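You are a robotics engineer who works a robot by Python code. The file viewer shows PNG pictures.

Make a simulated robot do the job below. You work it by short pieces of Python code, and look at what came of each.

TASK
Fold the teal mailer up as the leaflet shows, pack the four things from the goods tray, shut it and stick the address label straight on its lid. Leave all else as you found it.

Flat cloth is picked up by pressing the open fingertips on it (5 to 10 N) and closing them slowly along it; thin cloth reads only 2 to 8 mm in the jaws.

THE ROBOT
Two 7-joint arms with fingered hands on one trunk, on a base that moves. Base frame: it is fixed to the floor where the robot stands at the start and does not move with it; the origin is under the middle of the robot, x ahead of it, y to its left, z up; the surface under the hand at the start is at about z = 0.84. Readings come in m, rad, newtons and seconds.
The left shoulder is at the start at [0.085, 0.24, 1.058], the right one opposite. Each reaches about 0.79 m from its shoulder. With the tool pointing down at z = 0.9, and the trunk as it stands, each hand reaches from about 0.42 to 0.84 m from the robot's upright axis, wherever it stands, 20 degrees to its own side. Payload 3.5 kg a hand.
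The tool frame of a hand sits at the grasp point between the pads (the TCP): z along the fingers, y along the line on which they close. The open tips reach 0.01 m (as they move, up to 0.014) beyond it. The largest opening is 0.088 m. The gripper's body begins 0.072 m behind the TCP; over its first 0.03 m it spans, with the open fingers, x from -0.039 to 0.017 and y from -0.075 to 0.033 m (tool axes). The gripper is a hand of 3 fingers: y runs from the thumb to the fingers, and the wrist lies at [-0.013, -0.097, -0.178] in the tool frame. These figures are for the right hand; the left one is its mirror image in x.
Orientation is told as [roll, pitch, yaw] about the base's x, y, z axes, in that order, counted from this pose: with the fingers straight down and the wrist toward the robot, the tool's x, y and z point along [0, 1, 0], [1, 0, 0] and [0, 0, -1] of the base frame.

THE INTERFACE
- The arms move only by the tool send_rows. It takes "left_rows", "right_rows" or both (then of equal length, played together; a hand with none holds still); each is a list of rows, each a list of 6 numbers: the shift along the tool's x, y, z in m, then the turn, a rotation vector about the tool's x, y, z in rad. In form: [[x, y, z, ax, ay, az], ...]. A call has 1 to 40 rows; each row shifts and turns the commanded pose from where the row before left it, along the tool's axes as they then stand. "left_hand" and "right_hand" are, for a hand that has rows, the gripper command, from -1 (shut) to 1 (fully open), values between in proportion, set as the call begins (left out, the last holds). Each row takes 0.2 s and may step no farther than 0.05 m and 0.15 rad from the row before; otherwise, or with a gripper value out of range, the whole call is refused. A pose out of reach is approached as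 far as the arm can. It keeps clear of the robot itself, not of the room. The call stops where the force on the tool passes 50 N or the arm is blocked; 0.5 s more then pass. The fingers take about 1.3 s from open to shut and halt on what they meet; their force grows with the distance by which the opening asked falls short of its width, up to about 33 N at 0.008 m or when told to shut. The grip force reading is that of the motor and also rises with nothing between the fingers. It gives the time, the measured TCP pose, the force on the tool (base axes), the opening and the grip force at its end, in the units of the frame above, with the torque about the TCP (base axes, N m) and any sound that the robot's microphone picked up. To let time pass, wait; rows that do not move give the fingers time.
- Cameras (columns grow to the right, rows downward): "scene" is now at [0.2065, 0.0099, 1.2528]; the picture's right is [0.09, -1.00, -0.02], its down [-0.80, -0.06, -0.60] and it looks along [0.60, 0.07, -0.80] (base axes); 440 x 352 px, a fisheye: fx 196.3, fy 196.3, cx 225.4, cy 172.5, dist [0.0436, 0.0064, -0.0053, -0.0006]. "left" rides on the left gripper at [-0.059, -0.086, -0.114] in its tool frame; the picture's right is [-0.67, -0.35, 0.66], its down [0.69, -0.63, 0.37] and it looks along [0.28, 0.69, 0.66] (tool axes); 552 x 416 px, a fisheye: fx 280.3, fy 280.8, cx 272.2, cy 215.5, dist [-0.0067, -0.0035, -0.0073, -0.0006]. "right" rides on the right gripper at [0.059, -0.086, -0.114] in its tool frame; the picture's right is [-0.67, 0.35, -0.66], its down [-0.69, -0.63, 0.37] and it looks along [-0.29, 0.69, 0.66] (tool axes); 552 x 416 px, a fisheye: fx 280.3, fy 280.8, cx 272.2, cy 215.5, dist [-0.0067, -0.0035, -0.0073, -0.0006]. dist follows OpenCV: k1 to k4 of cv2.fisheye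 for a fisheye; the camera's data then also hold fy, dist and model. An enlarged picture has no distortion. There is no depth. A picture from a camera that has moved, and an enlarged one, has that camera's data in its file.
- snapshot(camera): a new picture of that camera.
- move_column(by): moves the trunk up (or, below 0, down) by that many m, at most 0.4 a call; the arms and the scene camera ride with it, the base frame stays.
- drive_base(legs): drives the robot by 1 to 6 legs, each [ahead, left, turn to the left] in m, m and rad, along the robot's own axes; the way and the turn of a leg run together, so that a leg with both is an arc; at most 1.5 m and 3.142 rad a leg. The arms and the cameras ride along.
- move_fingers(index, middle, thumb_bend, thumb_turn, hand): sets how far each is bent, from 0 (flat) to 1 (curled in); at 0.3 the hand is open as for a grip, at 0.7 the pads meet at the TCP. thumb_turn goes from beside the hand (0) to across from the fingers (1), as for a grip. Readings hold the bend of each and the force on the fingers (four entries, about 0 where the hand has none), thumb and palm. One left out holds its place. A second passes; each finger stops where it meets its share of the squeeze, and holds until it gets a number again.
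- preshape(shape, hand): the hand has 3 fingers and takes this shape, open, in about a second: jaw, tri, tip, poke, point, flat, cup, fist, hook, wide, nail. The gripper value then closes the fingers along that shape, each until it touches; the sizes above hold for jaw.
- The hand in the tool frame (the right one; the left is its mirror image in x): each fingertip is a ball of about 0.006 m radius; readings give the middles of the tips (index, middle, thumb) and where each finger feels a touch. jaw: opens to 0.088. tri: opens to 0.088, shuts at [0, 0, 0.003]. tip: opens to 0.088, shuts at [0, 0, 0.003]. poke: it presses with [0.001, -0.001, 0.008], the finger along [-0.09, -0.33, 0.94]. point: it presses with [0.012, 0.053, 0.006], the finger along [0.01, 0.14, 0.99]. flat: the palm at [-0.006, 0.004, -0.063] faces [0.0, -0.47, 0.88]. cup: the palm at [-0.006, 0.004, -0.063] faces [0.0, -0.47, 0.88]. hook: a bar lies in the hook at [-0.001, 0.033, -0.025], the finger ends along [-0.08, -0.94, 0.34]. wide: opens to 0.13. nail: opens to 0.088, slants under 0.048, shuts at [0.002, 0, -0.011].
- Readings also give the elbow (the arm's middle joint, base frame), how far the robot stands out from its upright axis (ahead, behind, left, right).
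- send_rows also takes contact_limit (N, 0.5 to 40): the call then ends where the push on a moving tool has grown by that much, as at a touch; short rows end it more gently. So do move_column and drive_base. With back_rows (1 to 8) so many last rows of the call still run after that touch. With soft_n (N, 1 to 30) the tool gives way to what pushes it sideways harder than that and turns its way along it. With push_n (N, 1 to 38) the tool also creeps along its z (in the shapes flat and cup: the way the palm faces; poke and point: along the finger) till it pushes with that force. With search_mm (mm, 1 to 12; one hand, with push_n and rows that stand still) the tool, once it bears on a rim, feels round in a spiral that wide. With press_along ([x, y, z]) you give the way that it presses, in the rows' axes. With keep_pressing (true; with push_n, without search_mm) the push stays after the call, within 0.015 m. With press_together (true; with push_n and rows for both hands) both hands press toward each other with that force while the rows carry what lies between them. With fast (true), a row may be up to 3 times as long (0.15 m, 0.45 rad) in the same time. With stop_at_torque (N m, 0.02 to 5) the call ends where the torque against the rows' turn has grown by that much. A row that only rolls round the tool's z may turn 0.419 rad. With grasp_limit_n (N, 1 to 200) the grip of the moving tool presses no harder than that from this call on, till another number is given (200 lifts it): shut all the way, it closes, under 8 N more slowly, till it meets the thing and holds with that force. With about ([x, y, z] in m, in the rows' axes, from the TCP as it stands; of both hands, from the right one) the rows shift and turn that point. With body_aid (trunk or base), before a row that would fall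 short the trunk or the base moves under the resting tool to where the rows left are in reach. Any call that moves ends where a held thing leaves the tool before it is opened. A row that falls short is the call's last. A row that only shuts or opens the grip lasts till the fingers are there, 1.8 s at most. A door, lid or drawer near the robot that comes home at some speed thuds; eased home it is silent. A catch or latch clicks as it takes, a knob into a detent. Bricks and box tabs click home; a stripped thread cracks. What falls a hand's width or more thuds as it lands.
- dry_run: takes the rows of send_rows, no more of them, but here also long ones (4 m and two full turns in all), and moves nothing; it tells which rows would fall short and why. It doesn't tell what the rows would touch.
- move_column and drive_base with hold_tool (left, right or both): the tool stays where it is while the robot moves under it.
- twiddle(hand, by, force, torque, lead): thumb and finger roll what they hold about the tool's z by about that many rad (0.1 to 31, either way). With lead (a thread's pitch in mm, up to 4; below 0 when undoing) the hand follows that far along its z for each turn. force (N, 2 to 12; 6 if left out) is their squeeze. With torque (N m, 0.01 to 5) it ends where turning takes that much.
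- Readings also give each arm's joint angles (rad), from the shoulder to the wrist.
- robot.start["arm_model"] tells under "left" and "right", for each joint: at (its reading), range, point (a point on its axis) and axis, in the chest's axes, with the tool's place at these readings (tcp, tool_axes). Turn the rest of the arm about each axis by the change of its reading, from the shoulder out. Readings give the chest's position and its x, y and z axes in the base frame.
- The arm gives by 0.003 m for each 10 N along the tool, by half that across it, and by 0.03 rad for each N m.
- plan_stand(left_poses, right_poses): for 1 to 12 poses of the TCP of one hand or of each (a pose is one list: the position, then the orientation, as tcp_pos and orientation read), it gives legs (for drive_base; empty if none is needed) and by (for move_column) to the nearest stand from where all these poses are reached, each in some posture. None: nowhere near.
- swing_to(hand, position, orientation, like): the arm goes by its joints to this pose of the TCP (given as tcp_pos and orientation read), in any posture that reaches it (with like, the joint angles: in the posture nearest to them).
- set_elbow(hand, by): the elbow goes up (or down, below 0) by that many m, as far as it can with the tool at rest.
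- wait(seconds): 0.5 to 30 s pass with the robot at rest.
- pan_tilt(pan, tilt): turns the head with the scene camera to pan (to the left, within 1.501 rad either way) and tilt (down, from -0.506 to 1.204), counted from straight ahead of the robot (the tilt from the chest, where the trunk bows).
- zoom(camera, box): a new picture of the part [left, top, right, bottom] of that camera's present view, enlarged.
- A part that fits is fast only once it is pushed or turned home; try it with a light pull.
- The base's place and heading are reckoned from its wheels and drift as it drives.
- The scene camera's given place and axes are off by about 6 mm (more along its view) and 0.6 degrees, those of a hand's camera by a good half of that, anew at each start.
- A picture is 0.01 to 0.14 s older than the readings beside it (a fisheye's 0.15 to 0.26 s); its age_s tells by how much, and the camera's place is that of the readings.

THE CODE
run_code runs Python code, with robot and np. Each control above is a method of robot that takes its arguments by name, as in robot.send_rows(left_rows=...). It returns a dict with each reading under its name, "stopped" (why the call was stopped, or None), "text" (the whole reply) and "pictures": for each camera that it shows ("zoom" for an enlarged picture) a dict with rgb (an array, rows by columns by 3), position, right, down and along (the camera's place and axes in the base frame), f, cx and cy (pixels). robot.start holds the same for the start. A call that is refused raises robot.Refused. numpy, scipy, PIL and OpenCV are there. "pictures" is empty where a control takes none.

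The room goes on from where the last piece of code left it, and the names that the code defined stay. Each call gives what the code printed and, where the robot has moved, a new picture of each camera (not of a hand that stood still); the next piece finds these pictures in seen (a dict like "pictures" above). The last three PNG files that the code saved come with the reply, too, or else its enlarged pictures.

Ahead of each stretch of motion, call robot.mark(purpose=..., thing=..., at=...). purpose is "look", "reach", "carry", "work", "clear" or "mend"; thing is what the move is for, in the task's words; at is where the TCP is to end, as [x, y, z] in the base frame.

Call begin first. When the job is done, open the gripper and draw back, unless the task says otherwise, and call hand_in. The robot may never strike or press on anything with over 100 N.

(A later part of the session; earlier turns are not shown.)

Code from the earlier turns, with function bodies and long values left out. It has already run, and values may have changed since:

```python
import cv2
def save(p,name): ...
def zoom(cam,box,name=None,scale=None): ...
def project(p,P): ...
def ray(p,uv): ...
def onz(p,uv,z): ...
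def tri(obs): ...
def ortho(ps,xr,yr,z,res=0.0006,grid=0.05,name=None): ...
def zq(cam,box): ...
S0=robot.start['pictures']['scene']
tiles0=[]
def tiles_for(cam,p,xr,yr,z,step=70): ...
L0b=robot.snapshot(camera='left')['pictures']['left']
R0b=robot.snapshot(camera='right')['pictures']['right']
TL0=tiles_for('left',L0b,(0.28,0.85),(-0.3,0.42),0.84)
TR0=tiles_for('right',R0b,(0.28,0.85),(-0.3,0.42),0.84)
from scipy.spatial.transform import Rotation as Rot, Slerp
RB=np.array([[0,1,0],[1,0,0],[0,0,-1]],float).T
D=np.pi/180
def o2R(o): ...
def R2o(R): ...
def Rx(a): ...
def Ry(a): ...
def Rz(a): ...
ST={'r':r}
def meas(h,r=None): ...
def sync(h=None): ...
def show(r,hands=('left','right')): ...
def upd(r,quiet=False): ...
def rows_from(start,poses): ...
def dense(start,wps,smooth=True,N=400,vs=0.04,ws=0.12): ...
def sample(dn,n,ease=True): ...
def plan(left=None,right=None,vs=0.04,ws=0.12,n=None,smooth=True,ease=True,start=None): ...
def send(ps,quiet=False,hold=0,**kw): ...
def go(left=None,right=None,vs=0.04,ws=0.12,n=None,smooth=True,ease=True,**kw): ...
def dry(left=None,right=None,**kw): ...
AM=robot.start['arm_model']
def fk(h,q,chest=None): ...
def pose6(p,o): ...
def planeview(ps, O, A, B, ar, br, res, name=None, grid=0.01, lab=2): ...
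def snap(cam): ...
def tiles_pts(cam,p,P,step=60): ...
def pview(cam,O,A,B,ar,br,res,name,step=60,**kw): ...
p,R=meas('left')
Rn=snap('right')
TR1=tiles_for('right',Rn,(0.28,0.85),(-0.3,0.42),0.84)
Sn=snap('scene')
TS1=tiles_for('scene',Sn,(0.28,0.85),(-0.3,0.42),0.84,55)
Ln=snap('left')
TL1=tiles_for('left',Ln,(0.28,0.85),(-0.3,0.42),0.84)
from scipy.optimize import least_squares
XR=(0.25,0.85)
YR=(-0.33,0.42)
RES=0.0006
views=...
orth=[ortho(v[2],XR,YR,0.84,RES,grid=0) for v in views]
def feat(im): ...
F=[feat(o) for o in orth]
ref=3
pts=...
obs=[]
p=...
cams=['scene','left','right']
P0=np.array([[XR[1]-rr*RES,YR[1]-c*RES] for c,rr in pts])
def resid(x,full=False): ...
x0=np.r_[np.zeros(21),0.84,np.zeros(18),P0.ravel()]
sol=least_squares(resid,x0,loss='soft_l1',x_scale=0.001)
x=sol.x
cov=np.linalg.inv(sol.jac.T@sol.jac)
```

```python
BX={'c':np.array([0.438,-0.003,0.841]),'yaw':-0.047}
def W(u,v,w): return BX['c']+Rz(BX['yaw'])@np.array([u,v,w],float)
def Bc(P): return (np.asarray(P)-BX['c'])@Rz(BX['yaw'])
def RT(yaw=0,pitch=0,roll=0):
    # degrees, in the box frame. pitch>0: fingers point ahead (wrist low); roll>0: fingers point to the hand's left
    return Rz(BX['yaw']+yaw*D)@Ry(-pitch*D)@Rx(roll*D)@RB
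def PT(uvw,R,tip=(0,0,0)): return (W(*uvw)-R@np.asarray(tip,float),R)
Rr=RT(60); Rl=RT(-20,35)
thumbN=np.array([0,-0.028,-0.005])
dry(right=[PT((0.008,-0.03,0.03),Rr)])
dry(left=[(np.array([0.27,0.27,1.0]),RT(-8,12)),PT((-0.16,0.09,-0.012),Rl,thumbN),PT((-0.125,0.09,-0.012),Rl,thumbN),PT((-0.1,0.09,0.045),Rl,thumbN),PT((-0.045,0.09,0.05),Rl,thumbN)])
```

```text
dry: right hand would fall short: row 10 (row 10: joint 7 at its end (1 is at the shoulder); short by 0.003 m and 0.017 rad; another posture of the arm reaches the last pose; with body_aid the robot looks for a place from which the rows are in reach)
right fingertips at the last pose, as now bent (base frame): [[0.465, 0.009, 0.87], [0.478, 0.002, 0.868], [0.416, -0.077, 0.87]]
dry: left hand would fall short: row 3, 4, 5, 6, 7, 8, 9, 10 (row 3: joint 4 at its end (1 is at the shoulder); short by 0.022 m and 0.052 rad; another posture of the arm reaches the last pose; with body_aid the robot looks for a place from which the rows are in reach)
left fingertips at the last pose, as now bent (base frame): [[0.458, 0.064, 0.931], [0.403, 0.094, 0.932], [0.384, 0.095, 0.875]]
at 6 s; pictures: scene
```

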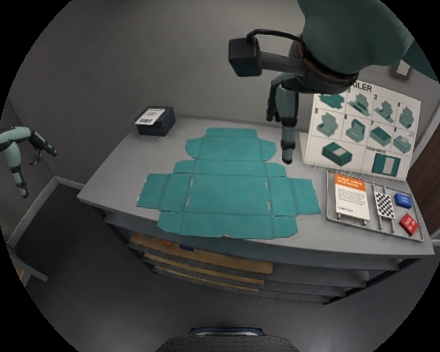

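```python
def chest(dx=0): return (np.array(ST['r']['chest position'])+[dx,0,0],np.array(ST['r']['chest axes']).T)
def rod(a,t):
    K=np.array([[0,-a[2],a[1]],[a[2],0,-a[0]],[-a[1],a[0],0]]); return np.eye(3)+np.sin(t)*K+(1-np.cos(t))*K@K
AMn={h:dict(ax=np.array(AM[h]['axis'])/np.linalg.norm(AM[h]['axis'],axis=1)[:,None],pt=np.array(AM[h]['point']),at=np.array(AM[h]['at']),rg=np.array(AM[h]['range']),tcp=np.array(AM[h]['tcp']),ta=Rot.from_matrix(np.array(AM[h]['tool_axes']).T).as_matrix()) for h in AM}
def fkj(h,q,ch):
    m=AMn[h]; R=ch[1].copy(); t=ch[0].copy(); P=np.zeros((7,3));A=np.zeros((7,3))
    for i in range(7):
        P[i]=R@m['pt'][i]+t; A[i]=R@m['ax'][i]; E=rod(m['ax'][i],q[i]-m['at'][i])
        t=t+R@(m['pt'][i]-E@m['pt'][i]); R=R@E
    p=R@m['tcp']+t
    return p,R@m['ta'],P,np.vstack([np.cross(A,p-P).T,A.T])
def ik(h,pose,q,ch,it=40,lim=True):
    q=np.array(q,float); rg=AMn[h]['rg']
    for k in range(it):
        p,R,P,J=fkj(h,q,ch); e=np.r_[pose[0]-p,0.25*Rot.from_matrix(pose[1]@R.T).as_rotvec()]
        if np.linalg.norm(e)<2e-4: return q,0.
        J=J*np.r_[1,1,1,.25,.25,.25][:,None]
        dq=J.T@np.linalg.solve(J@J.T+1e-4*np.eye(6),e); dq*=min(1,0.5/np.abs(dq).max()); q=q+dq
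        if lim: q=np.clip(q,rg[:,0],rg[:,1])
    return q,np.linalg.norm(e)
def ik_el(h,pose,q,ch,el,it=25):
    # solution whose elbow is nearest to the point el
    q,e=ik(h,pose,q,ch,lim=False)
    for k in range(it):
        p,R,P,J=fkj(h,q,ch); nv=np.linalg.svd(J)[2][-1]
        P2=fkj(h,q+nv*1e-3,ch)[2]; g=(P2[3]-P[3])/1e-3
        s=np.clip(g@(el-P[3])/(g@g+1e-4),-0.3,0.3)*0.7
        if abs(s)<0.01: break
        q,e=ik(h,pose,q+nv*s,ch,lim=False)
    return q,e
def wrap(q):
    q=np.array(q); q[4:]=(q[4:]+np.pi)%(2*np.pi)-np.pi; return q
rng=np.random.default_rng(0)
def branches(h,pose,ch,el):
    out={}
    base=np.array([0.9,0.9,0.3 if h=='left' else -0.3,1.5,0,0,0])
    for k in range(14):
        q0=base.copy(); q0[4:]=rng.uniform(-2.5,2.5,3)
        q,e=ik_el(h,pose,q0,ch,el); q=wrap(q)
        if e<1e-3: out[np.sign(q[5])]=q
        if len(out)==2: break
    return out
ch=chest()
keysL={'front0':PT((-0.125,0.09,-0.012),RT(-20,35),thumbN),'front1':PT((-0.045,0.09,0.05),RT(-20,35),thumbN),'down0':PT((0,0.05,0.01),RT(0)),'down-45':PT((0,0.05,0.01),RT(-45)),'side-90':PT((0,0.11,0.05),RT(-90)),'side-90p25':PT((0,0.22,0.02),RT(-90,25)),'ear-70':PT((0.1,0.15,0.02),RT(-70,20)),'label':(np.array([0.68,0.29,0.92]),RT(-8,80))}
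keysR={'down0':PT((0,-0.05,0.01),RT(0)),'down60':PT((0,-0.03,0.01),RT(60)),'side90':PT((0,-0.11,0.05),RT(90)),'side90p25':PT((0,-0.22,0.02),RT(90,25)),'ear70':PT((0.1,-0.15,0.02),RT(70,20)),'book':(np.array([0.4,-0.37,0.86]),RT(70)),'tags':(np.array([0.29,-0.55,0.86]),RT(25))}
for h,keys,s in (('left',keysL,1),('right',keysR,-1)):
    for k,pose in keys.items():
        b=branches(h,pose,ch,np.array([0.0,s*0.6,1.0]))
        print(h,k,{int(a):np.round(q,2) for a,q in sorted(b.items())}, np.round(fkj(h,list(b.values())[0],ch)[2][3],2) if b else None)
```

```text
left front0 {-1: array([ 0.81,  0.98, -1.06,  2.49,  0.17, -1.43,  1.72]), 1: array([ 0.81,  0.98, -1.05,  2.49,  2.49,  1.43, -2.25])} [0.15 0.45 0.91]
left front1 {-1: array([ 1.07,  1.01, -0.95,  2.32,  0.47, -1.32,  1.63]), 1: array([ 1.07,  1.01, -0.95,  2.32,  2.87,  1.32, -2.25])} [0.19 0.44 0.97]
left down0 {-1: array([ 1.39,  0.7 , -1.04,  1.88,  1.32, -1.9 ,  1.92]), 1: array([ 1.39,  0.7 , -1.04,  1.88, -3.04,  1.9 , -2.44])} [0.27 0.34 0.99]
left down-45 {-1: array([ 1.35,  0.85, -1.  ,  1.81,  1.48, -1.27,  0.76]), 1: array([ 1.35,  0.85, -1.  ,  1.81, -2.37,  1.27, -3.09])} [0.25 0.38 1.  ]
left side-90 {-1: array([ 1.43,  0.94, -0.96,  1.51,  2.33, -1.47, -0.4 ]), 1: array([ 1.43,  0.94, -0.96,  1.51, -1.67,  1.48,  1.89])} [0.25 0.4  1.04]
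left side-90p25 {-1: array([ 1.14,  1.11, -0.85,  1.29,  2.88, -1.5 , -1.03]), 1: array([ 1.14,  1.11, -0.85,  1.29, -1.14,  1.5 ,  1.24])} [0.19 0.46 1.  ]
left ear-70 {-1: array([ 1.35,  0.91, -1.  ,  1.14,  2.52, -1.08, -0.82]), 1: array([ 1.34,  0.91, -0.98,  1.14, -1.23,  1.09,  1.74])} [0.24 0.4  1.01]
left label {-1: array([ 1.18,  0.83, -1.11,  0.91, -1.39, -0.95, -3.04]), 1: array([ 1.13,  0.8 , -0.97,  0.91,  1.16,  0.88, -0.37])} [0.23 0.39 0.95]
right down0 {-1: array([ 1.39,  0.71, -1.04,  1.91,  1.36, -2.  ,  2.06]), 1: array([ 1.39,  0.71, -1.04,  1.91, -3.1 ,  2.  , -2.4 ])} [ 0.27 -0.34  0.99]
right down60 {-1: array([ 1.36,  0.83, -1.  ,  1.76,  1.59, -1.23,  0.53]), 1: array([ 1.37,  0.83, -1.01,  1.76, -2.23,  1.23,  2.99])} [ 0.26 -0.37  1.  ]
right side90 {-1: array([ 1.38,  1.  , -0.93,  1.62,  2.25, -1.41, -0.29]), 1: array([ 1.38,  1.  , -0.92,  1.62, -1.7 ,  1.42,  2.05])} [ 0.24 -0.41  1.03]
right side90p25 {-1: array([ 1.  ,  1.21, -0.75,  1.47,  2.79, -1.34, -1.  ]), 1: array([ 1.  ,  1.21, -0.76,  1.47, -1.1 ,  1.33,  1.39])} [ 0.16 -0.48  1.  ]
right ear70 {-1: array([ 1.26,  1.01, -0.93,  1.32,  2.37, -0.96, -0.7 ]), 1: array([ 1.25,  1.01, -0.92,  1.32, -1.29,  0.96,  1.93])} [ 0.22 -0.42  1.  ]
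right book {-1: array([ 0.68,  1.39, -0.33,  1.6 ,  2.37, -1.49, -0.51]), 1: array([ 0.68,  1.39, -0.33,  1.6 , -1.64,  1.49,  1.76])} [ 0.09 -0.52  1.02]
right tags {-1: array([-0.3 ,  1.28,  0.67,  1.7 ,  2.09, -1.38, -0.17]), 1: array([ 2.82,  2.55, -2.47,  1.69, -1.86,  1.37,  2.11])} [-0.07 -0.53  1.  ]
at 6 s; pictures: none, as the robot has not moved
```

```python
goalR=PT((0.008,-0.03,0.06),RT(60))
qR,e=ik_el('right',goalR,[1.36,0.83,-1.,1.76,1.59,-1.23,0.53],ch,np.array([0.05,-0.6,1.15])); print(qR,e,fkj('right',qR,ch)[2][3])
q0=np.array(ST['r']['right_joint angles'])
for s in np.linspace(0,1,11):
    p,R,P,J=fkj('right',q0+(qR-q0)*s,ch); print(round(s,1),p,'wrist',P[5],'elbow',P[3],'z',R[:,2])
```

```text
[ 1.7914  0.9619 -1.4441  1.7488  1.8063 -0.9173  0.4639] 0.0 [ 0.263  -0.3697  1.1176]
0.0 [ 0.3369 -0.0708  1.1065] wrist [ 0.2401 -0.0836  1.2844] elbow [ 0.2041 -0.3672  1.2545] z [-0.0002  0.0004 -1.    ]
0.1 [ 0.2996 -0.025   1.0804] wrist [ 0.2613 -0.0847  1.2705] elbow [ 0.2131 -0.3666  1.243 ] z [-0.3073  0.2716 -0.9121]
0.2 [0.2642 0.0228 1.0848] wrist [ 0.2818 -0.0864  1.255 ] elbow [ 0.2216 -0.3663  1.231 ] z [-0.5394  0.5546 -0.6337]
0.3 [0.2508 0.0657 1.1162] wrist [ 0.3014 -0.0887  1.2378] elbow [ 0.2294 -0.3662  1.2184] z [-0.569   0.7924 -0.22  ]
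0.4 [0.2731 0.0958 1.1572] wrist [ 0.32   -0.0916  1.2191] elbow [ 0.2365 -0.3662  1.2052] z [-0.3346  0.9249  0.1807]
0.5 [0.3297 0.107  1.1835] wrist [ 0.3375 -0.0952  1.1989] elbow [ 0.2429 -0.3664  1.1916] z [0.1014 0.9137 0.3936]
0.6 [0.4035 0.0973 1.1756] wrist [ 0.3536 -0.0994  1.1773] elbow [ 0.2485 -0.3668  1.1775] z [0.5644 0.7639 0.3129]
0.7 [0.4685 0.0704 1.128 ] wrist [ 0.3683 -0.1041  1.1544] elbow [ 0.2534 -0.3673  1.163 ] z [ 0.8494  0.5267 -0.0326]
0.8 [0.5016 0.0339 1.0514] wrist [ 0.3815 -0.1095  1.1303] elbow [ 0.2574 -0.368   1.1482] z [ 0.8256  0.2798 -0.4901]
0.9 [ 0.492 -0.003  0.968] wrist [ 0.3931 -0.1153  1.1051] elbow [ 0.2607 -0.3688  1.133 ] z [ 0.4993  0.0928 -0.8615]
1.0 [ 0.4446 -0.0334  0.901 ] wrist [ 0.4029 -0.1217  1.0789] elbow [ 0.263  -0.3697  1.1176] z [ 0.0001  0.0001 -1.    ]
at 6 s; pictures: none, as the robot has not moved
```

```python
robot.mark(purpose='reach',thing='teal mailer (hold its base)',at=goalR[0].tolist())
r=upd(robot.swing_to(hand='right',position=goalR[0].tolist(),orientation=R2o(goalR[1]).tolist(),like=qR.tolist())); sync()
gl=(np.array([0.33,0.25,0.99]),RT(-12,8))
t=dry(left=[gl])
if 'short' not in t:
    robot.mark(purpose='reach',thing='teal mailer (front wall)',at=gl[0].tolist())
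    r=go(left=[gl],left_hand=0.0)
    print(r['left_fingertips'],r['left_bend'],r['chest position'])
    p,R=meas('left')
    _=pview('scene',p,R[:,1],-R[:,2],(-0.14,0.09),(-0.03,0.2),0.00025,'a.png',step=30)
```

```text
t 10.4 stopped None
  left p [0.289  0.3346 1.0793] o [-0.1  0.1  0.1] F [-0.7, 0.5, 0.2] T [-0.03, 0.04, -0.02] op 0.0861 gf 0.1 ff [0.0, 0.0, 0.0, 0.1, 0.0, 0.0] q [ 0.15  1.75  0.81  2.22  2.29 -1.89  1.41]
  right p [ 0.4452 -0.0337  0.9007] o [ 0.2  0.1 57.4] F [0.5, 0.2, -0.3] T [0.02, 0.02, 0.0] op 0.088 gf 0.2 ff [0.0, 0.0, 0.1, 0.0, 0.0, 0.1] q [ 1.78  0.96 -1.43  1.76  1.8  -0.93  0.47]
dry: every row is in reach
left fingertips at the last pose, as now bent (base frame): [[0.376, 0.238, 0.996], [0.323, 0.259, 1.03], [0.282, 0.263, 0.984]]
t 11.9 stopped None
  left p [0.3324 0.2502 0.9896] o [  0.2  -7.8 -14.7] F [-0.3, 0.0, 0.1] T [0.03, -0.01, 0.0] op 0.0435 gf 0.0 ff [0.1, 0.0, 0.1, 0.1, 0.0, 0.0] q [ 0.1   2.02  0.39  2.41  1.65 -0.99  1.25]
  >> left joints allow a turn about the tool's z of: [1.222, -1.396]
  off left [ 0.0024  0.0002 -0.0004] 0.005
[[-0.0005, 0.0273, -0.0105], [0.0069, -0.0032, -0.0396], [-0.0008, -0.0277, -0.0108]] [0.58, 0.93, 0.38, 1.0] [-0.0644, 0.0005, 1.067]
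at 12 s; pictures: scene, right, left, a.png
```

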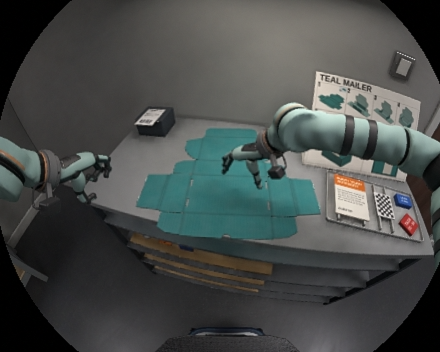

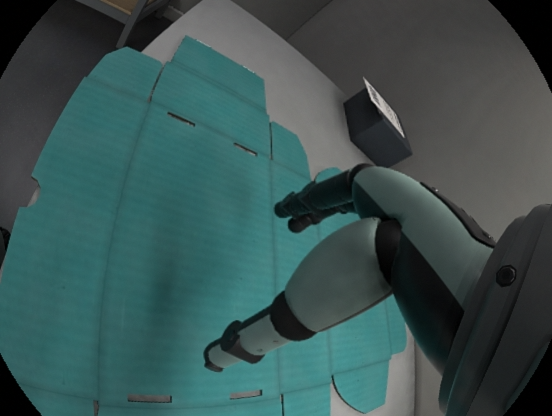

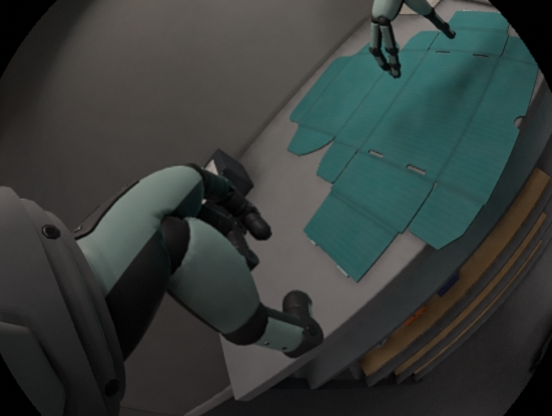

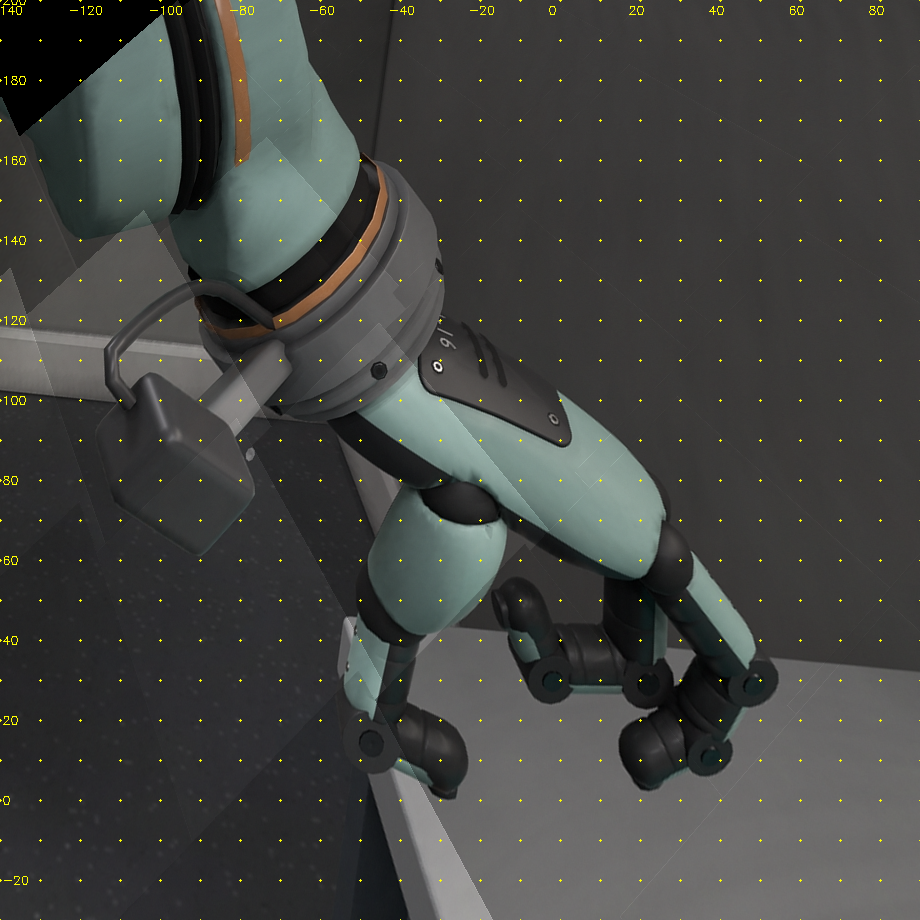

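```python
thumbN=np.array([0,-0.0277,-0.0108])
Rl=RT(-20,25); Rr=RT(60)
sync()
L=[PT((-0.155,0.10,0.0),Rl,thumbN)]; Rg=[PT((0.008,-0.03,0.026),Rr)]
t=dry(left=L,right=Rg)
t2=dry(left=L+[PT((-0.125,0.09,-0.012),Rl,thumbN),PT((-0.1,0.09,0.045),Rl,thumbN),PT((-0.045,0.09,0.05),Rl,thumbN)])
if 'short' not in t+t2:
    robot.mark(purpose='reach',thing='teal mailer (front wall, base)',at=L[0][0].tolist())
    r=go(left=L,right=Rg)
    r=go(right=[PT((0.008,-0.03,0.003),Rr)],n=10,ease=False,contact_limit=4)
    print(r['text'][-600:])
```

```text
dry: left hand would fall short: row 4, 5, 6 (row 4: joint 1, 4 at its end (1 is at the shoulder); short by 0.037 m and 0.052 rad; the last pose is in reach with the trunk moved by 0.05 m; with body_aid the robot looks for a place from which the rows are in reach)
left fingertips at the last pose, as now bent (base frame): [[0.331, 0.085, 0.867], [0.297, 0.107, 0.88], [0.284, 0.103, 0.843]]
right fingertips at the last pose, as now bent (base frame): [[0.466, 0.011, 0.866], [0.479, 0.004, 0.865], [0.417, -0.075, 0.867]]
dry: left hand would fall short: row 3, 4, 5, 6 (row 3: joint 1, 4 at its end (1 is at the shoulder); short by 0.007 m and 0.017 rad; another posture of the arm reaches the last pose; with body_aid the robot looks for a place from which the rows are in reach)
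left fingertips at the last pose, as now bent (base frame): [[0.44, 0.07, 0.917], [0.407, 0.091, 0.931], [0.394, 0.088, 0.894]]
at 12 s; pictures: scene
```

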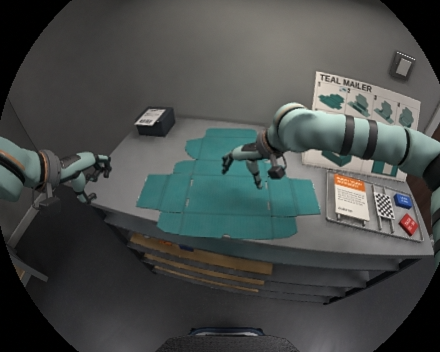

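```python
ch=chest()
def jline(h,q1,n=6):
    q0=np.array(ST['r'][h+'_joint angles'])
    for s in np.linspace(0,1,n):
        p,R,P,J=fkj(h,q0+(q1-q0)*s,chest()); print(round(s,1),p,'box',Bc(p),'wrist',P[5],'elbow',P[3])
for yaw,pit in ((-20,25),(-35,22),(-45,22),(0,22)):
    Rl=RT(yaw,pit)
    for pt in ((-0.15,0.10,0.0),(-0.125,0.09,-0.012)):
        g=PT(pt,Rl,thumbN)
        for el in ([0.1,0.6,1.0],[0.2,0.45,0.85]):
            q,e=ik_el('left',g,[0.81,0.98,-1.06,2.49,0.17,-1.43,1.72],ch,np.array(el)); print(yaw,pit,pt,np.round(q,2),e,fkj('left',q,ch)[2][3])
```

```text
-20 25 (-0.15, 0.1, 0.0) [ 1.    1.07 -1.15  2.57  0.49 -1.58  1.84] 0.0 [0.1732 0.4544 0.9612]
-20 25 (-0.15, 0.1, 0.0) [ 0.73  0.93 -0.86  2.56  0.53 -1.59  1.56] 0.0 [0.1349 0.4438 0.8967]
-20 25 (-0.125, 0.09, -0.012) [ 1.03  1.02 -1.17  2.46  0.47 -1.51  1.81] 0.0 [0.1836 0.4428 0.9564]
-20 25 (-0.125, 0.09, -0.012) [ 0.77  0.89 -0.88  2.45  0.5  -1.52  1.53] 0.0 [0.1461 0.4323 0.8932]
-35 22 (-0.15, 0.1, 0.0) [ 0.96  1.17 -1.04  2.52  0.57 -1.14  1.45] 0.0 [0.1559 0.4751 0.9793]
-35 22 (-0.15, 0.1, 0.0) [ 0.64  0.95 -0.67  2.5   0.74 -1.28  1.11] 0.0 [0.1147 0.455  0.894 ]
-35 22 (-0.125, 0.09, -0.012) [ 1.01  1.11 -1.08  2.41  0.55 -1.09  1.42] 0.0 [0.1701 0.4619 0.9725]
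-35 22 (-0.125, 0.09, -0.012) [ 0.7   0.91 -0.72  2.4   0.71 -1.22  1.08] 0.0 [0.13   0.4433 0.8918]
-45 22 (-0.15, 0.1, 0.0) [ 0.94  1.22 -0.99  2.47  0.66 -0.88  1.16] 0.0 [0.1459 0.4841 0.9862]
-45 22 (-0.15, 0.1, 0.0) [ 0.59  0.95 -0.57  2.45  0.93 -1.12  0.78] 0.0 [0.1046 0.4585 0.891 ]
-45 22 (-0.125, 0.09, -0.012) [ 0.99  1.15 -1.04  2.36  0.65 -0.85  1.13] 0.0 [0.1622 0.4704 0.9787]
-45 22 (-0.125, 0.09, -0.012) [ 0.66  0.92 -0.64  2.35  0.9  -1.07  0.76] 0.0 [0.1219 0.4473 0.89  ]
0 22 (-0.15, 0.1, 0.0) [ 1.1   0.88 -1.21  2.54  0.87 -2.28  2.37] 0.0 [0.2098 0.4053 0.9424]
0 22 (-0.15, 0.1, 0.0) [ 0.87  0.77 -0.99  2.53  0.76 -2.27  2.11] 0.0 [0.1735 0.3967 0.8841]
0 22 (-0.125, 0.09, -0.012) [ 1.11  0.85 -1.21  2.43  0.79 -2.15  2.29] 0.0 [0.2149 0.3972 0.9407]
0 22 (-0.125, 0.09, -0.012) [ 0.89  0.74 -0.99  2.42  0.69 -2.15  2.04] 0.0 [0.1789 0.3884 0.8826]
at 12 s; pictures: none, as the robot has not moved
```

```python
Rl=RT(-42,22)
g=PT((-0.142,0.10,0.035),Rl,thumbN)
qL,e=ik_el('left',g,[0.94,1.22,-0.99,2.47,0.66,-0.88,1.16],ch,np.array([0.12,0.55,0.93])); print(qL,e)
jline('left',qL)
```

```text
[ 0.8101  1.094  -0.6827  2.4905  0.9299 -1.133   1.0456] 0.0
0.0 [0.3279 0.2496 0.9906] box [-0.1219  0.2472  0.1496] wrist [0.2146 0.2917 1.1536] elbow [0.027  0.5058 1.1919]
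0.2 [0.3365 0.2657 0.9655] box [-0.114   0.2637  0.1245] wrist [0.217  0.3142 1.1221] elbow [0.0249 0.5272 1.1385]
0.4 [0.3428 0.2542 0.9345] box [-0.1072  0.2525  0.0935] wrist [0.2217 0.3149 1.0856] elbow [0.0373 0.5352 1.0823]
0.6 [0.3455 0.2159 0.9057] box [-0.1027  0.2143  0.0647] wrist [0.2268 0.2937 1.0507] elbow [0.0631 0.5287 1.0286]
0.8 [0.3404 0.156  0.8854] box [-0.105   0.1542  0.0444] wrist [0.2279 0.2538 1.023 ] elbow [0.0991 0.5074 0.9826]
1.0 [0.322  0.0828 0.8763] box [-0.1199  0.0803  0.0353] wrist [0.2197 0.2019 1.0049] elbow [0.1409 0.4722 0.9481]
at 12 s; pictures: none, as the robot has not moved
```

```python
robot.mark(purpose='reach',thing='teal mailer (front wall)',at=g[0].tolist())
r=upd(robot.swing_to(hand='left',position=g[0].tolist(),orientation=R2o(g[1]).tolist(),like=qL.tolist())); sync()
robot.mark(purpose='reach',thing='teal mailer (hold its base)',at=W(0.008,-0.03,0.009).tolist())
r=go(right=[PT((0.008,-0.03,0.024),Rr)],n=2,quiet=True)
r=go(right=[PT((0.008,-0.03,0.002),Rr)],n=9,ease=False,contact_limit=4)
print(r['text'][-900:])
```

```text
t 14.3 stopped None
  left p [0.3225 0.0824 0.8765] o [  0.1 -21.9 -44.3] F [0.5, 1.0, 0.8] T [-0.02, -0.01, -0.01] op 0.0441 gf 0.0 ff [0.0, 0.1, 0.0, 0.0, 0.0, 0.1] q [ 0.81  1.08 -0.67  2.51  0.94 -1.17  1.06]
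  right p [ 0.4452 -0.034   0.9006] o [ 0.2  0.1 57.4] F [0.9, -0.4, 0.4] T [0.02, -0.03, 0.04] op 0.088 gf 0.0 ff [0.0, 0.0, 0.0, 0.0, 0.1, 0.0] q [ 1.78  0.97 -1.42  1.76  1.8  -0.94  0.48]
t 17.2 stopped stopped in row 8 (right hand): the force on the tool changed by as much as was asked; the commanded pose now lies on the row's line, as far along as the tool got
  right p [ 0.4436 -0.0329  0.8508] o [-0.3 -0.2 57.4] F [-0.4, -0.1, 1.9] T [0.1, -0.08, -0.06] op 0.0875 gf 0.1 ff [0.0, 2.2, 0.0, 0.0, 0.0, 0.1] q [ 1.69  0.93 -1.45  1.76  1.65 -0.86  0.5 ]
  >> right_touch: [-, [-0.0073, 0.0521, 0.0092], -]
  >> right joints allow a turn about the tool's z of: [2.269, -1.745]
  >> stopped in row 8 (right hand): the force on the tool changed by as much as was asked; the commanded pose now lies on the row's line, as far along as the tool got
ight_grip_force: 0.1
right_shape: jaw
right_bend: [0.3, 0.3, 0.3, 0.97]
right_finger forces: [0.0, 2.2, 0.0, 0.0, 0.0, 0.1]
right_fingertips: [[0.0053, 0.0487, 0.0015], [-0.0096, 0.0501, 0.0027], [0.0, -0.05, 0.0008]]
right_touch: [-, [-0.0073, 0.0521, 0.0092], -]
right_joint angles: [1.689, 0.934, -1.447, 1.765, 1.646, -0.857, 0.501]
right_elbow: [0.2659, -0.3732, 1.0898]
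right joints allow a turn about the tool's z of: [2.269, -1.745]
trunk travel left (down, up): [-0.15, 0.305]
robot x, y, heading: [-0.1091, -0.0019, 0.003]
stands out: [0.602, 0.238, 0.542, 0.439]
chest position: [-0.0634, 0.0007, 1.0669]
chest axes: [[0.9692, 0.0015, -0.2462], [-0.0017, 1.0, -0.0003], [0.2462, 0.0007, 0.9692]]
head pan, tilt: [-0.002, 0.548]
stopped in row 8 (right hand): the force on the tool changed by as much as was asked; the commanded pose now lies on the row's line, as far along as the tool got
at 17 s; pictures: scene, right, left
```

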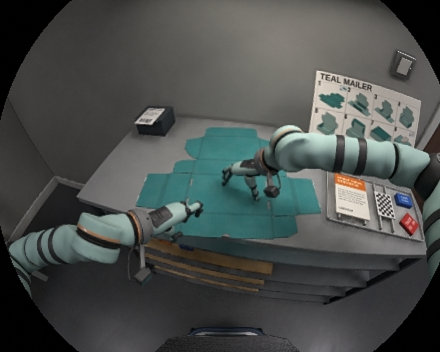

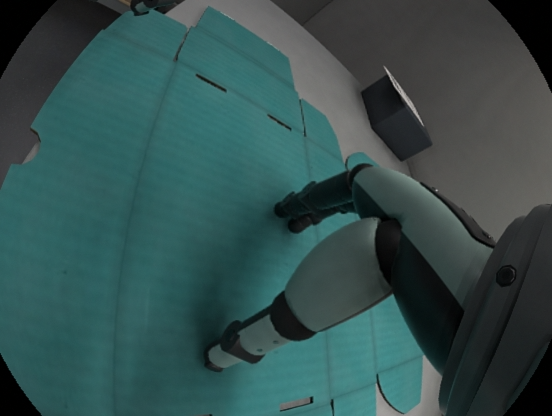

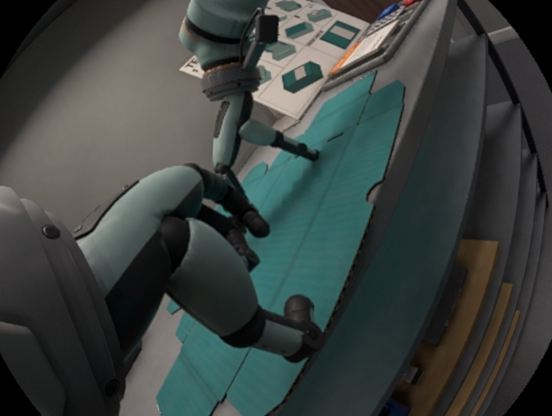

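```python
ZB=0.8416
L2=snap('left');R2=snap('right');S2=snap('scene')
views+= [('right',1,[R2]+tiles_for('right',R2,(0.28,0.8),(-0.3,0.3),0.84,80)),('left',1,[L2]+tiles_for('left',L2,(0.28,0.8),(-0.3,0.3),0.84,80))]
for i in (6,7):
    orth.append(ortho(views[i][2],XR,YR,0.84,RES,grid=0)); F.append(feat(orth[-1]))
    for k,(c,rr) in enumerate(pts):
        hw=30 if k>=26 else 18
        T=F[ref][rr-hw:rr+hw+1,c-hw:c+hw+1]; m=26; Wd=F[i][rr-hw-m:rr+hw+m+1,c-hw-m:c+hw+m+1]
        M=cv2.matchTemplate(Wd,T,cv2.TM_CCOEFF_NORMED); _,mx,_,(a,b)=cv2.minMaxLoc(M)
        if mx<0.93 or a in(0,2*m) or b in(0,2*m): continue
        if (orth[i][rr+b-m-hw:rr+b-m+hw,c+a-m-hw:c+a-m+hw].sum(2)==0).any(): continue
        P=np.array([XR[1]-(rr+b-m)*RES,YR[1]-(c+a-m)*RES,0.84])
        p=views[i][2][0]
        if np.linalg.norm(P-p['position'])/(p['position'][2]-0.84)>2.6: continue
        Rc=np.array([p['right'],p['down'],p['along']]).T; d=Rc.T@(P-p['position']); obs.append((i,k,d/np.linalg.norm(d)))
print([sum(o[0]==i for o in obs) for i in range(8)])
NV=8
def resid(x,full=False):
    ce=x[:18].reshape(3,6); od=x[18:21]; vn=x[21:21+6*NV].reshape(NV,6); P=x[21+6*NV:].reshape(-1,2); out=[]; pose=[]
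    for i,(cn,st,T) in enumerate(views):
        p=T[0]; e=ce[cams.index(cn)]+vn[i]; Rc=np.array([p['right'],p['down'],p['along']]).T
        o=p['position']+Rc@e[:3]; Rc=Rc@Rot.from_rotvec(e[3:]).as_matrix()
        if st==0: o=Rz(od[2])@o+[od[0],od[1],0]; Rc=Rz(od[2])@Rc
        pose.append((o,Rc))
    for i,k,d in obs:
        o,Rc=pose[i]; w=Rc@d; Q=o+w*(ZB-o[2])/w[2]; out+=list((Q[:2]-P[k])/0.0005)
    if full: return np.array(out)*0.5
    sg=np.array([[.004,.004,.007,.006,.006,.006],[.002,.002,.004,.0035,.0035,.0035],[.002,.002,.004,.0035,.0035,.0035]])
    return np.r_[out,(ce/sg).ravel(),od/[0.003,0.003,0.004],(vn/[.0005,.0005,.0005,.0015,.0015,.0015]).ravel()]
sol=least_squares(resid,np.r_[np.zeros(21+6*NV),P0.ravel()],loss='soft_l1',x_scale=0.001)
x=sol.x; CE=dict(zip(cams,x[:18].reshape(3,6))); print(CE,x[18:21],'rms',resid(x,True).std())
cov=np.linalg.inv(sol.jac.T@sol.jac); print(np.sqrt(np.diag(cov))[-4:])
def fix(p,cam):
    if p.get('fixed'): return p
    p=dict(p); e=CE[cam]; Rc=np.array([p['right'],p['down'],p['along']]).T
    p['position']=p['position']+Rc@e[:3]; Rc=Rc@Rot.from_rotvec(e[3:]).as_matrix(); p['right'],p['down'],p['along']=Rc.T; p['fixed']=True; return p
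def snap(cam): return fix(robot.snapshot(camera=cam)['pictures'][cam],cam)
def zq(cam,box): return fix(robot.zoom(camera=cam,box=[float(b) for b in box])['pictures']['zoom'],cam)
PP=x[21+6*NV:].reshape(-1,2); sl=PP[26:30]; print(sl)
dv=(sl[0]+sl[1]-sl[2]-sl[3])/2; yaw=np.arctan2(-dv[0],dv[1]); print(sl.mean(0),yaw,np.linalg.norm(dv))
BX['c']=np.r_[sl.mean(0),ZB]; BX['yaw']=yaw
SC1=[fix(p,'scene') for p in [Sn]+TS1]
_=planeview(SC1,W(0,0,0),-Rz(yaw)[:,1],Rz(yaw)[:,0],(-0.27,0.02),(-0.15,0.1),0.00025,'a.png')
_=planeview(SC1,W(0,0,0),-Rz(yaw)[:,1],Rz(yaw)[:,0],(-0.2,0.09),(0.06,0.34),0.00025,'b.png')
```

```text
[25, 18, 22, 22, 24, 27, 5, 1]
{'scene': array([-0.0009, -0.0022,  0.007 , -0.0008, -0.0047, -0.0017]), 'left': array([-0.0005, -0.0008, -0.0014,  0.0076, -0.0061,  0.0005]), 'right': array([-0.0002,  0.0004,  0.0055,  0.0004, -0.001 ,  0.0023])} [0.0013 0.     0.0009] rms 0.2605717182778435
[0.0011 0.0011 0.001  0.001 ]
[[ 0.4813  0.1002]
 [ 0.4113  0.1035]
 [ 0.4721 -0.1137]
 [ 0.4021 -0.1105]]
[ 0.4417 -0.0051] -0.04300071287724368 0.21413606325668247
at 17 s; pictures: a.png, b.png
```

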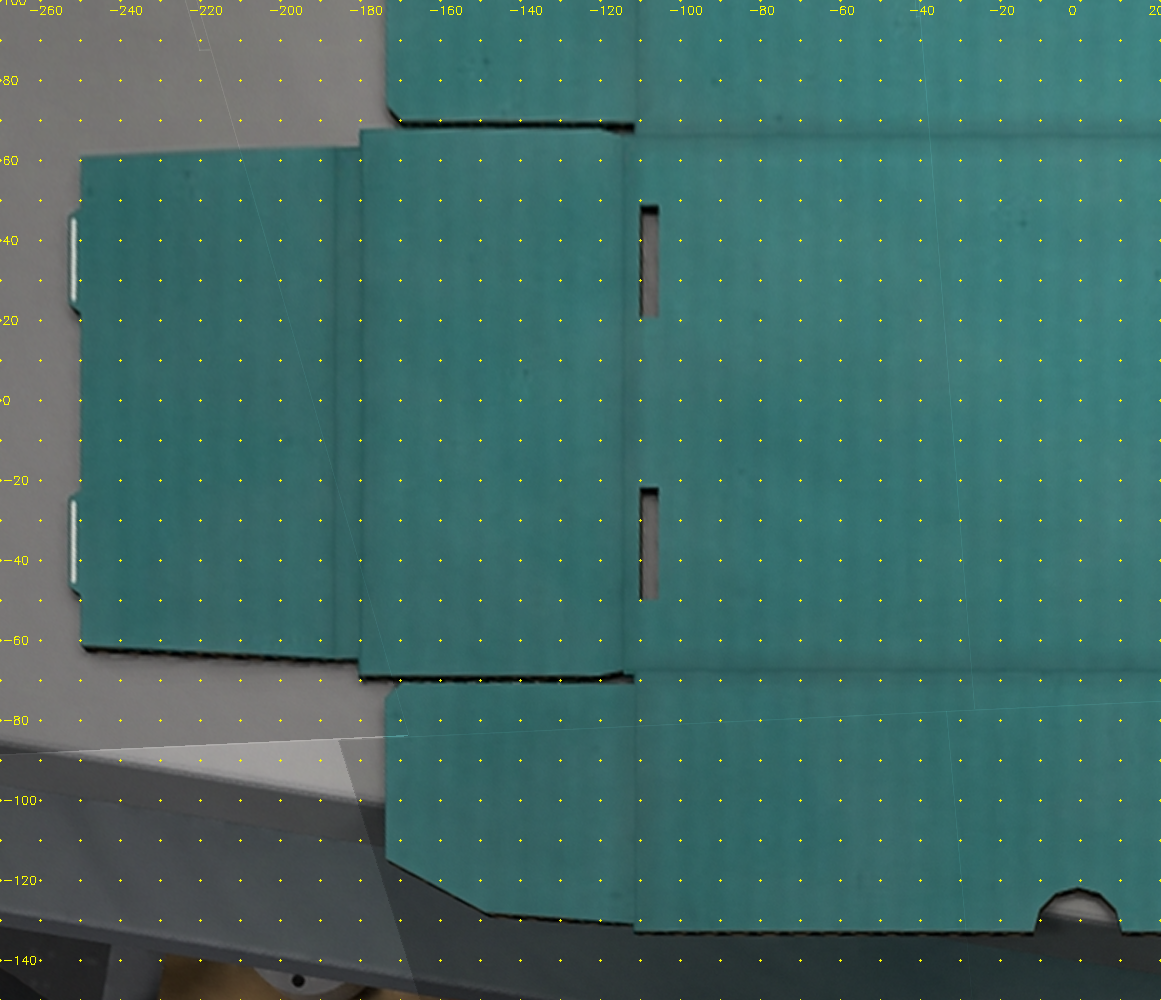

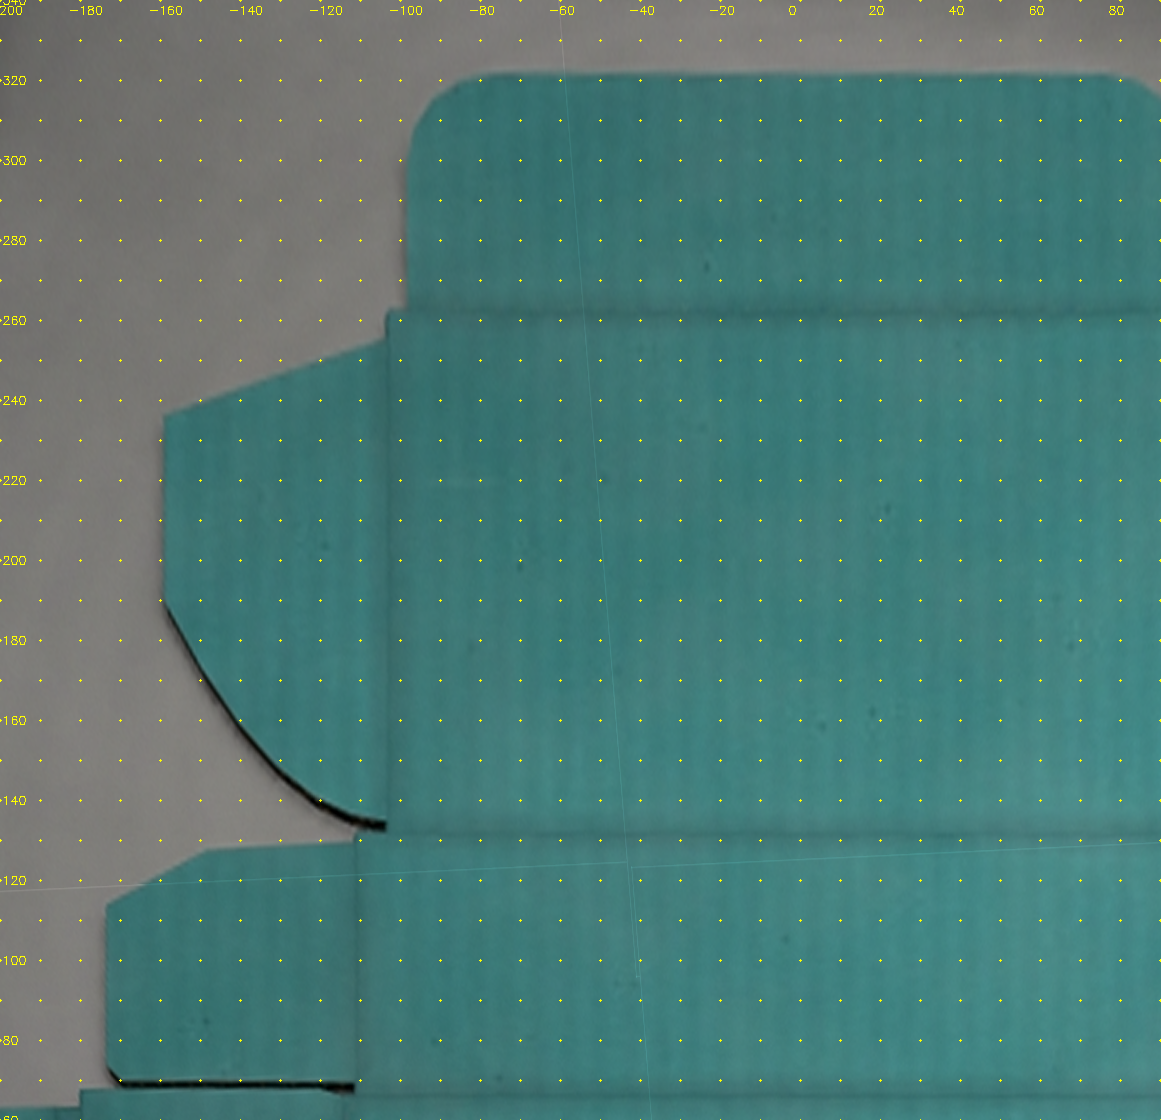

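```python
BX['c']=W(-0.0005,0.0003,0)
sync()
pr=meas('right')[0]; print(Bc(pr))
robot.mark(purpose='work',thing='teal mailer (hold its base)',at=pr.tolist())
r=go(right=[(pr,RT(59.8,-1.2))],n=1,hold=3,push_n=8,keep_pressing=True)
Rl=RT(-42,26)
def arcF(th,rad=0.057,off=0.007,v=0.088):
    t=th*D; return (-0.067-rad*np.cos(t)-off*np.sin(t),v,-0.0009+rad*np.sin(t)-off*np.cos(t))
A=[PT((-0.144,0.102,0.005),RT(-42,24),thumbN),PT((-0.141,0.099,-0.0105),Rl,thumbN),PT((-0.1245,0.088,-0.0105),Rl,thumbN)]
Bq=[PT(arcF(t),Rl,thumbN) for t in range(4,113,9)]
t=dry(left=A+Bq,vs=0.012)
```

```text
[ 0.0036 -0.028   0.0092]
t 18.3 stopped None
  right p [ 0.4441 -0.0323  0.8528] o [-0.1  0.3 57.3] F [-0.8, -2.5, 8.4] T [0.39, -0.31, -0.06] op 0.088 gf 0.0 ff [0.1, 9.3, 0.1, 0.0, 0.1, 0.1] q [ 1.7   0.93 -1.45  1.75  1.67 -0.87  0.49]
  >> right_touch: [-, [-0.0082, 0.052, 0.0105], -]
  >> right joints allow a turn about the tool's z of: [2.269, -1.745]
dry: every row is in reach
left fingertips at the last pose, as now bent (base frame): [[0.428, 0.05, 0.92], [0.404, 0.084, 0.933], [0.391, 0.086, 0.897]]
at 18 s; pictures: scene
```

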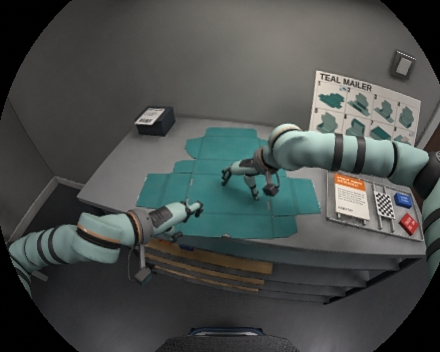

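```python
print(ST['r']['right_fingertips'])
robot.mark(purpose='reach',thing='teal mailer (front wall)',at=A[-1][0].tolist())
r=go(left=A,vs=0.015)
robot.mark(purpose='work',thing='teal mailer (fold front wall up)',at=Bq[-1][0].tolist())
r=go(left=Bq[:6],vs=0.010,hold=3)
show(r,['right'])
```

```text
[[0.0053, 0.0487, 0.0015], [-0.0096, 0.0501, 0.0027], [0.0, -0.05, 0.0008]]
t 19.8 stopped None
  left p [0.3405 0.0669 0.8347] o [  0.2 -25.9 -44.7] F [0.5, -0.3, 1.1] T [-0.01, 0.03, 0.03] op 0.0441 gf 0.0 ff [0.1, 0.0, 0.1, 0.1, 0.0, 0.1] q [ 0.69  0.96 -0.72  2.39  0.7  -1.01  0.94]
  >> right_touch: [-, [-0.0081, 0.0517, 0.0081], -]
  >> left joints allow a turn about the tool's z of: [0.698, -1.571]
t 22.3 stopped None
  left p [0.3545 0.068  0.8823] o [  0.  -26.1 -44.4] F [-4.3, 1.9, -3.8] T [-0.09, -0.05, 0.08] op 0.0441 gf 0.0 ff [0.0, 0.0, 0.1, 0.1, 5.2, 0.0] q [ 0.83  1.01 -0.67  2.4   0.88 -1.09  0.99]
  >> left_touch: [-, -, [0.0027, -0.0251, -0.0139]]
  >> right_touch: [-, [-0.0056, 0.0548, 0.0092], [0.0013, -0.0532, 0.0062]]
  >> left joints allow a turn about the tool's z of: [4.887, -1.571]
  off left [-0.0021  0.0009  0.0007] 0.002
t 22.3 stopped None
  right p [ 0.4449 -0.0317  0.8578] o [-0.1  1.3 57.2] F [4.5, 0.2, 7.4] T [-0.06, 0.01, -0.06] op 0.0824 gf 0.1 ff [0.0, 3.6, 0.0, 0.0, 4.8, 0.1] q [ 1.71  0.92 -1.45  1.74  1.7  -0.9   0.49]
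  >> left_touch: [-, -, [0.0027, -0.0251, -0.0139]]
  >> right_touch: [-, [-0.0056, 0.0548, 0.0092], [0.0013, -0.0532, 0.0062]]
  >> left joints allow a turn about the tool's z of: [4.887, -1.571]
at 22 s; pictures: scene, right, left
```

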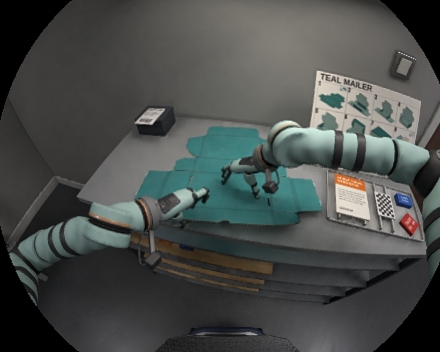

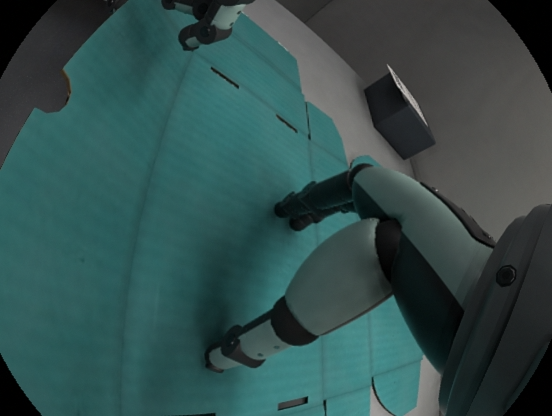

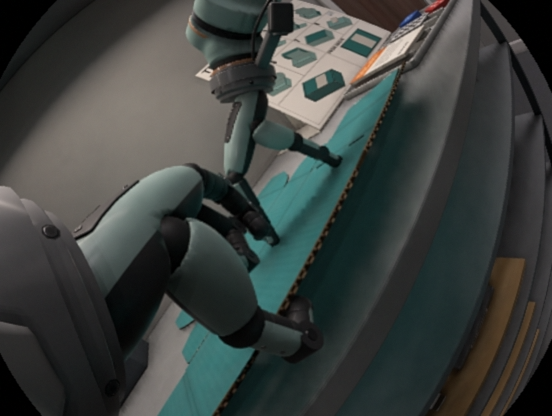

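```python
p=zoom('scene',[130,120,330,260],'a.png',2)
p=zoom('left',[230,40,450,400],'b.png',1.5)
p=zoom('right',[20,0,400,416],'c.png',1.5)
```

```text
1.90 times; it has an f, cx and cy of its own 373.7 207.9 178.6
1.07 times; it has an f, cx and cy of its own 299.6 164.6 265.4
0.46 times; it has an f, cx and cy of its own 128.7 275.8 275.8
at 22 s; pictures: a.png, b.png, c.png
```

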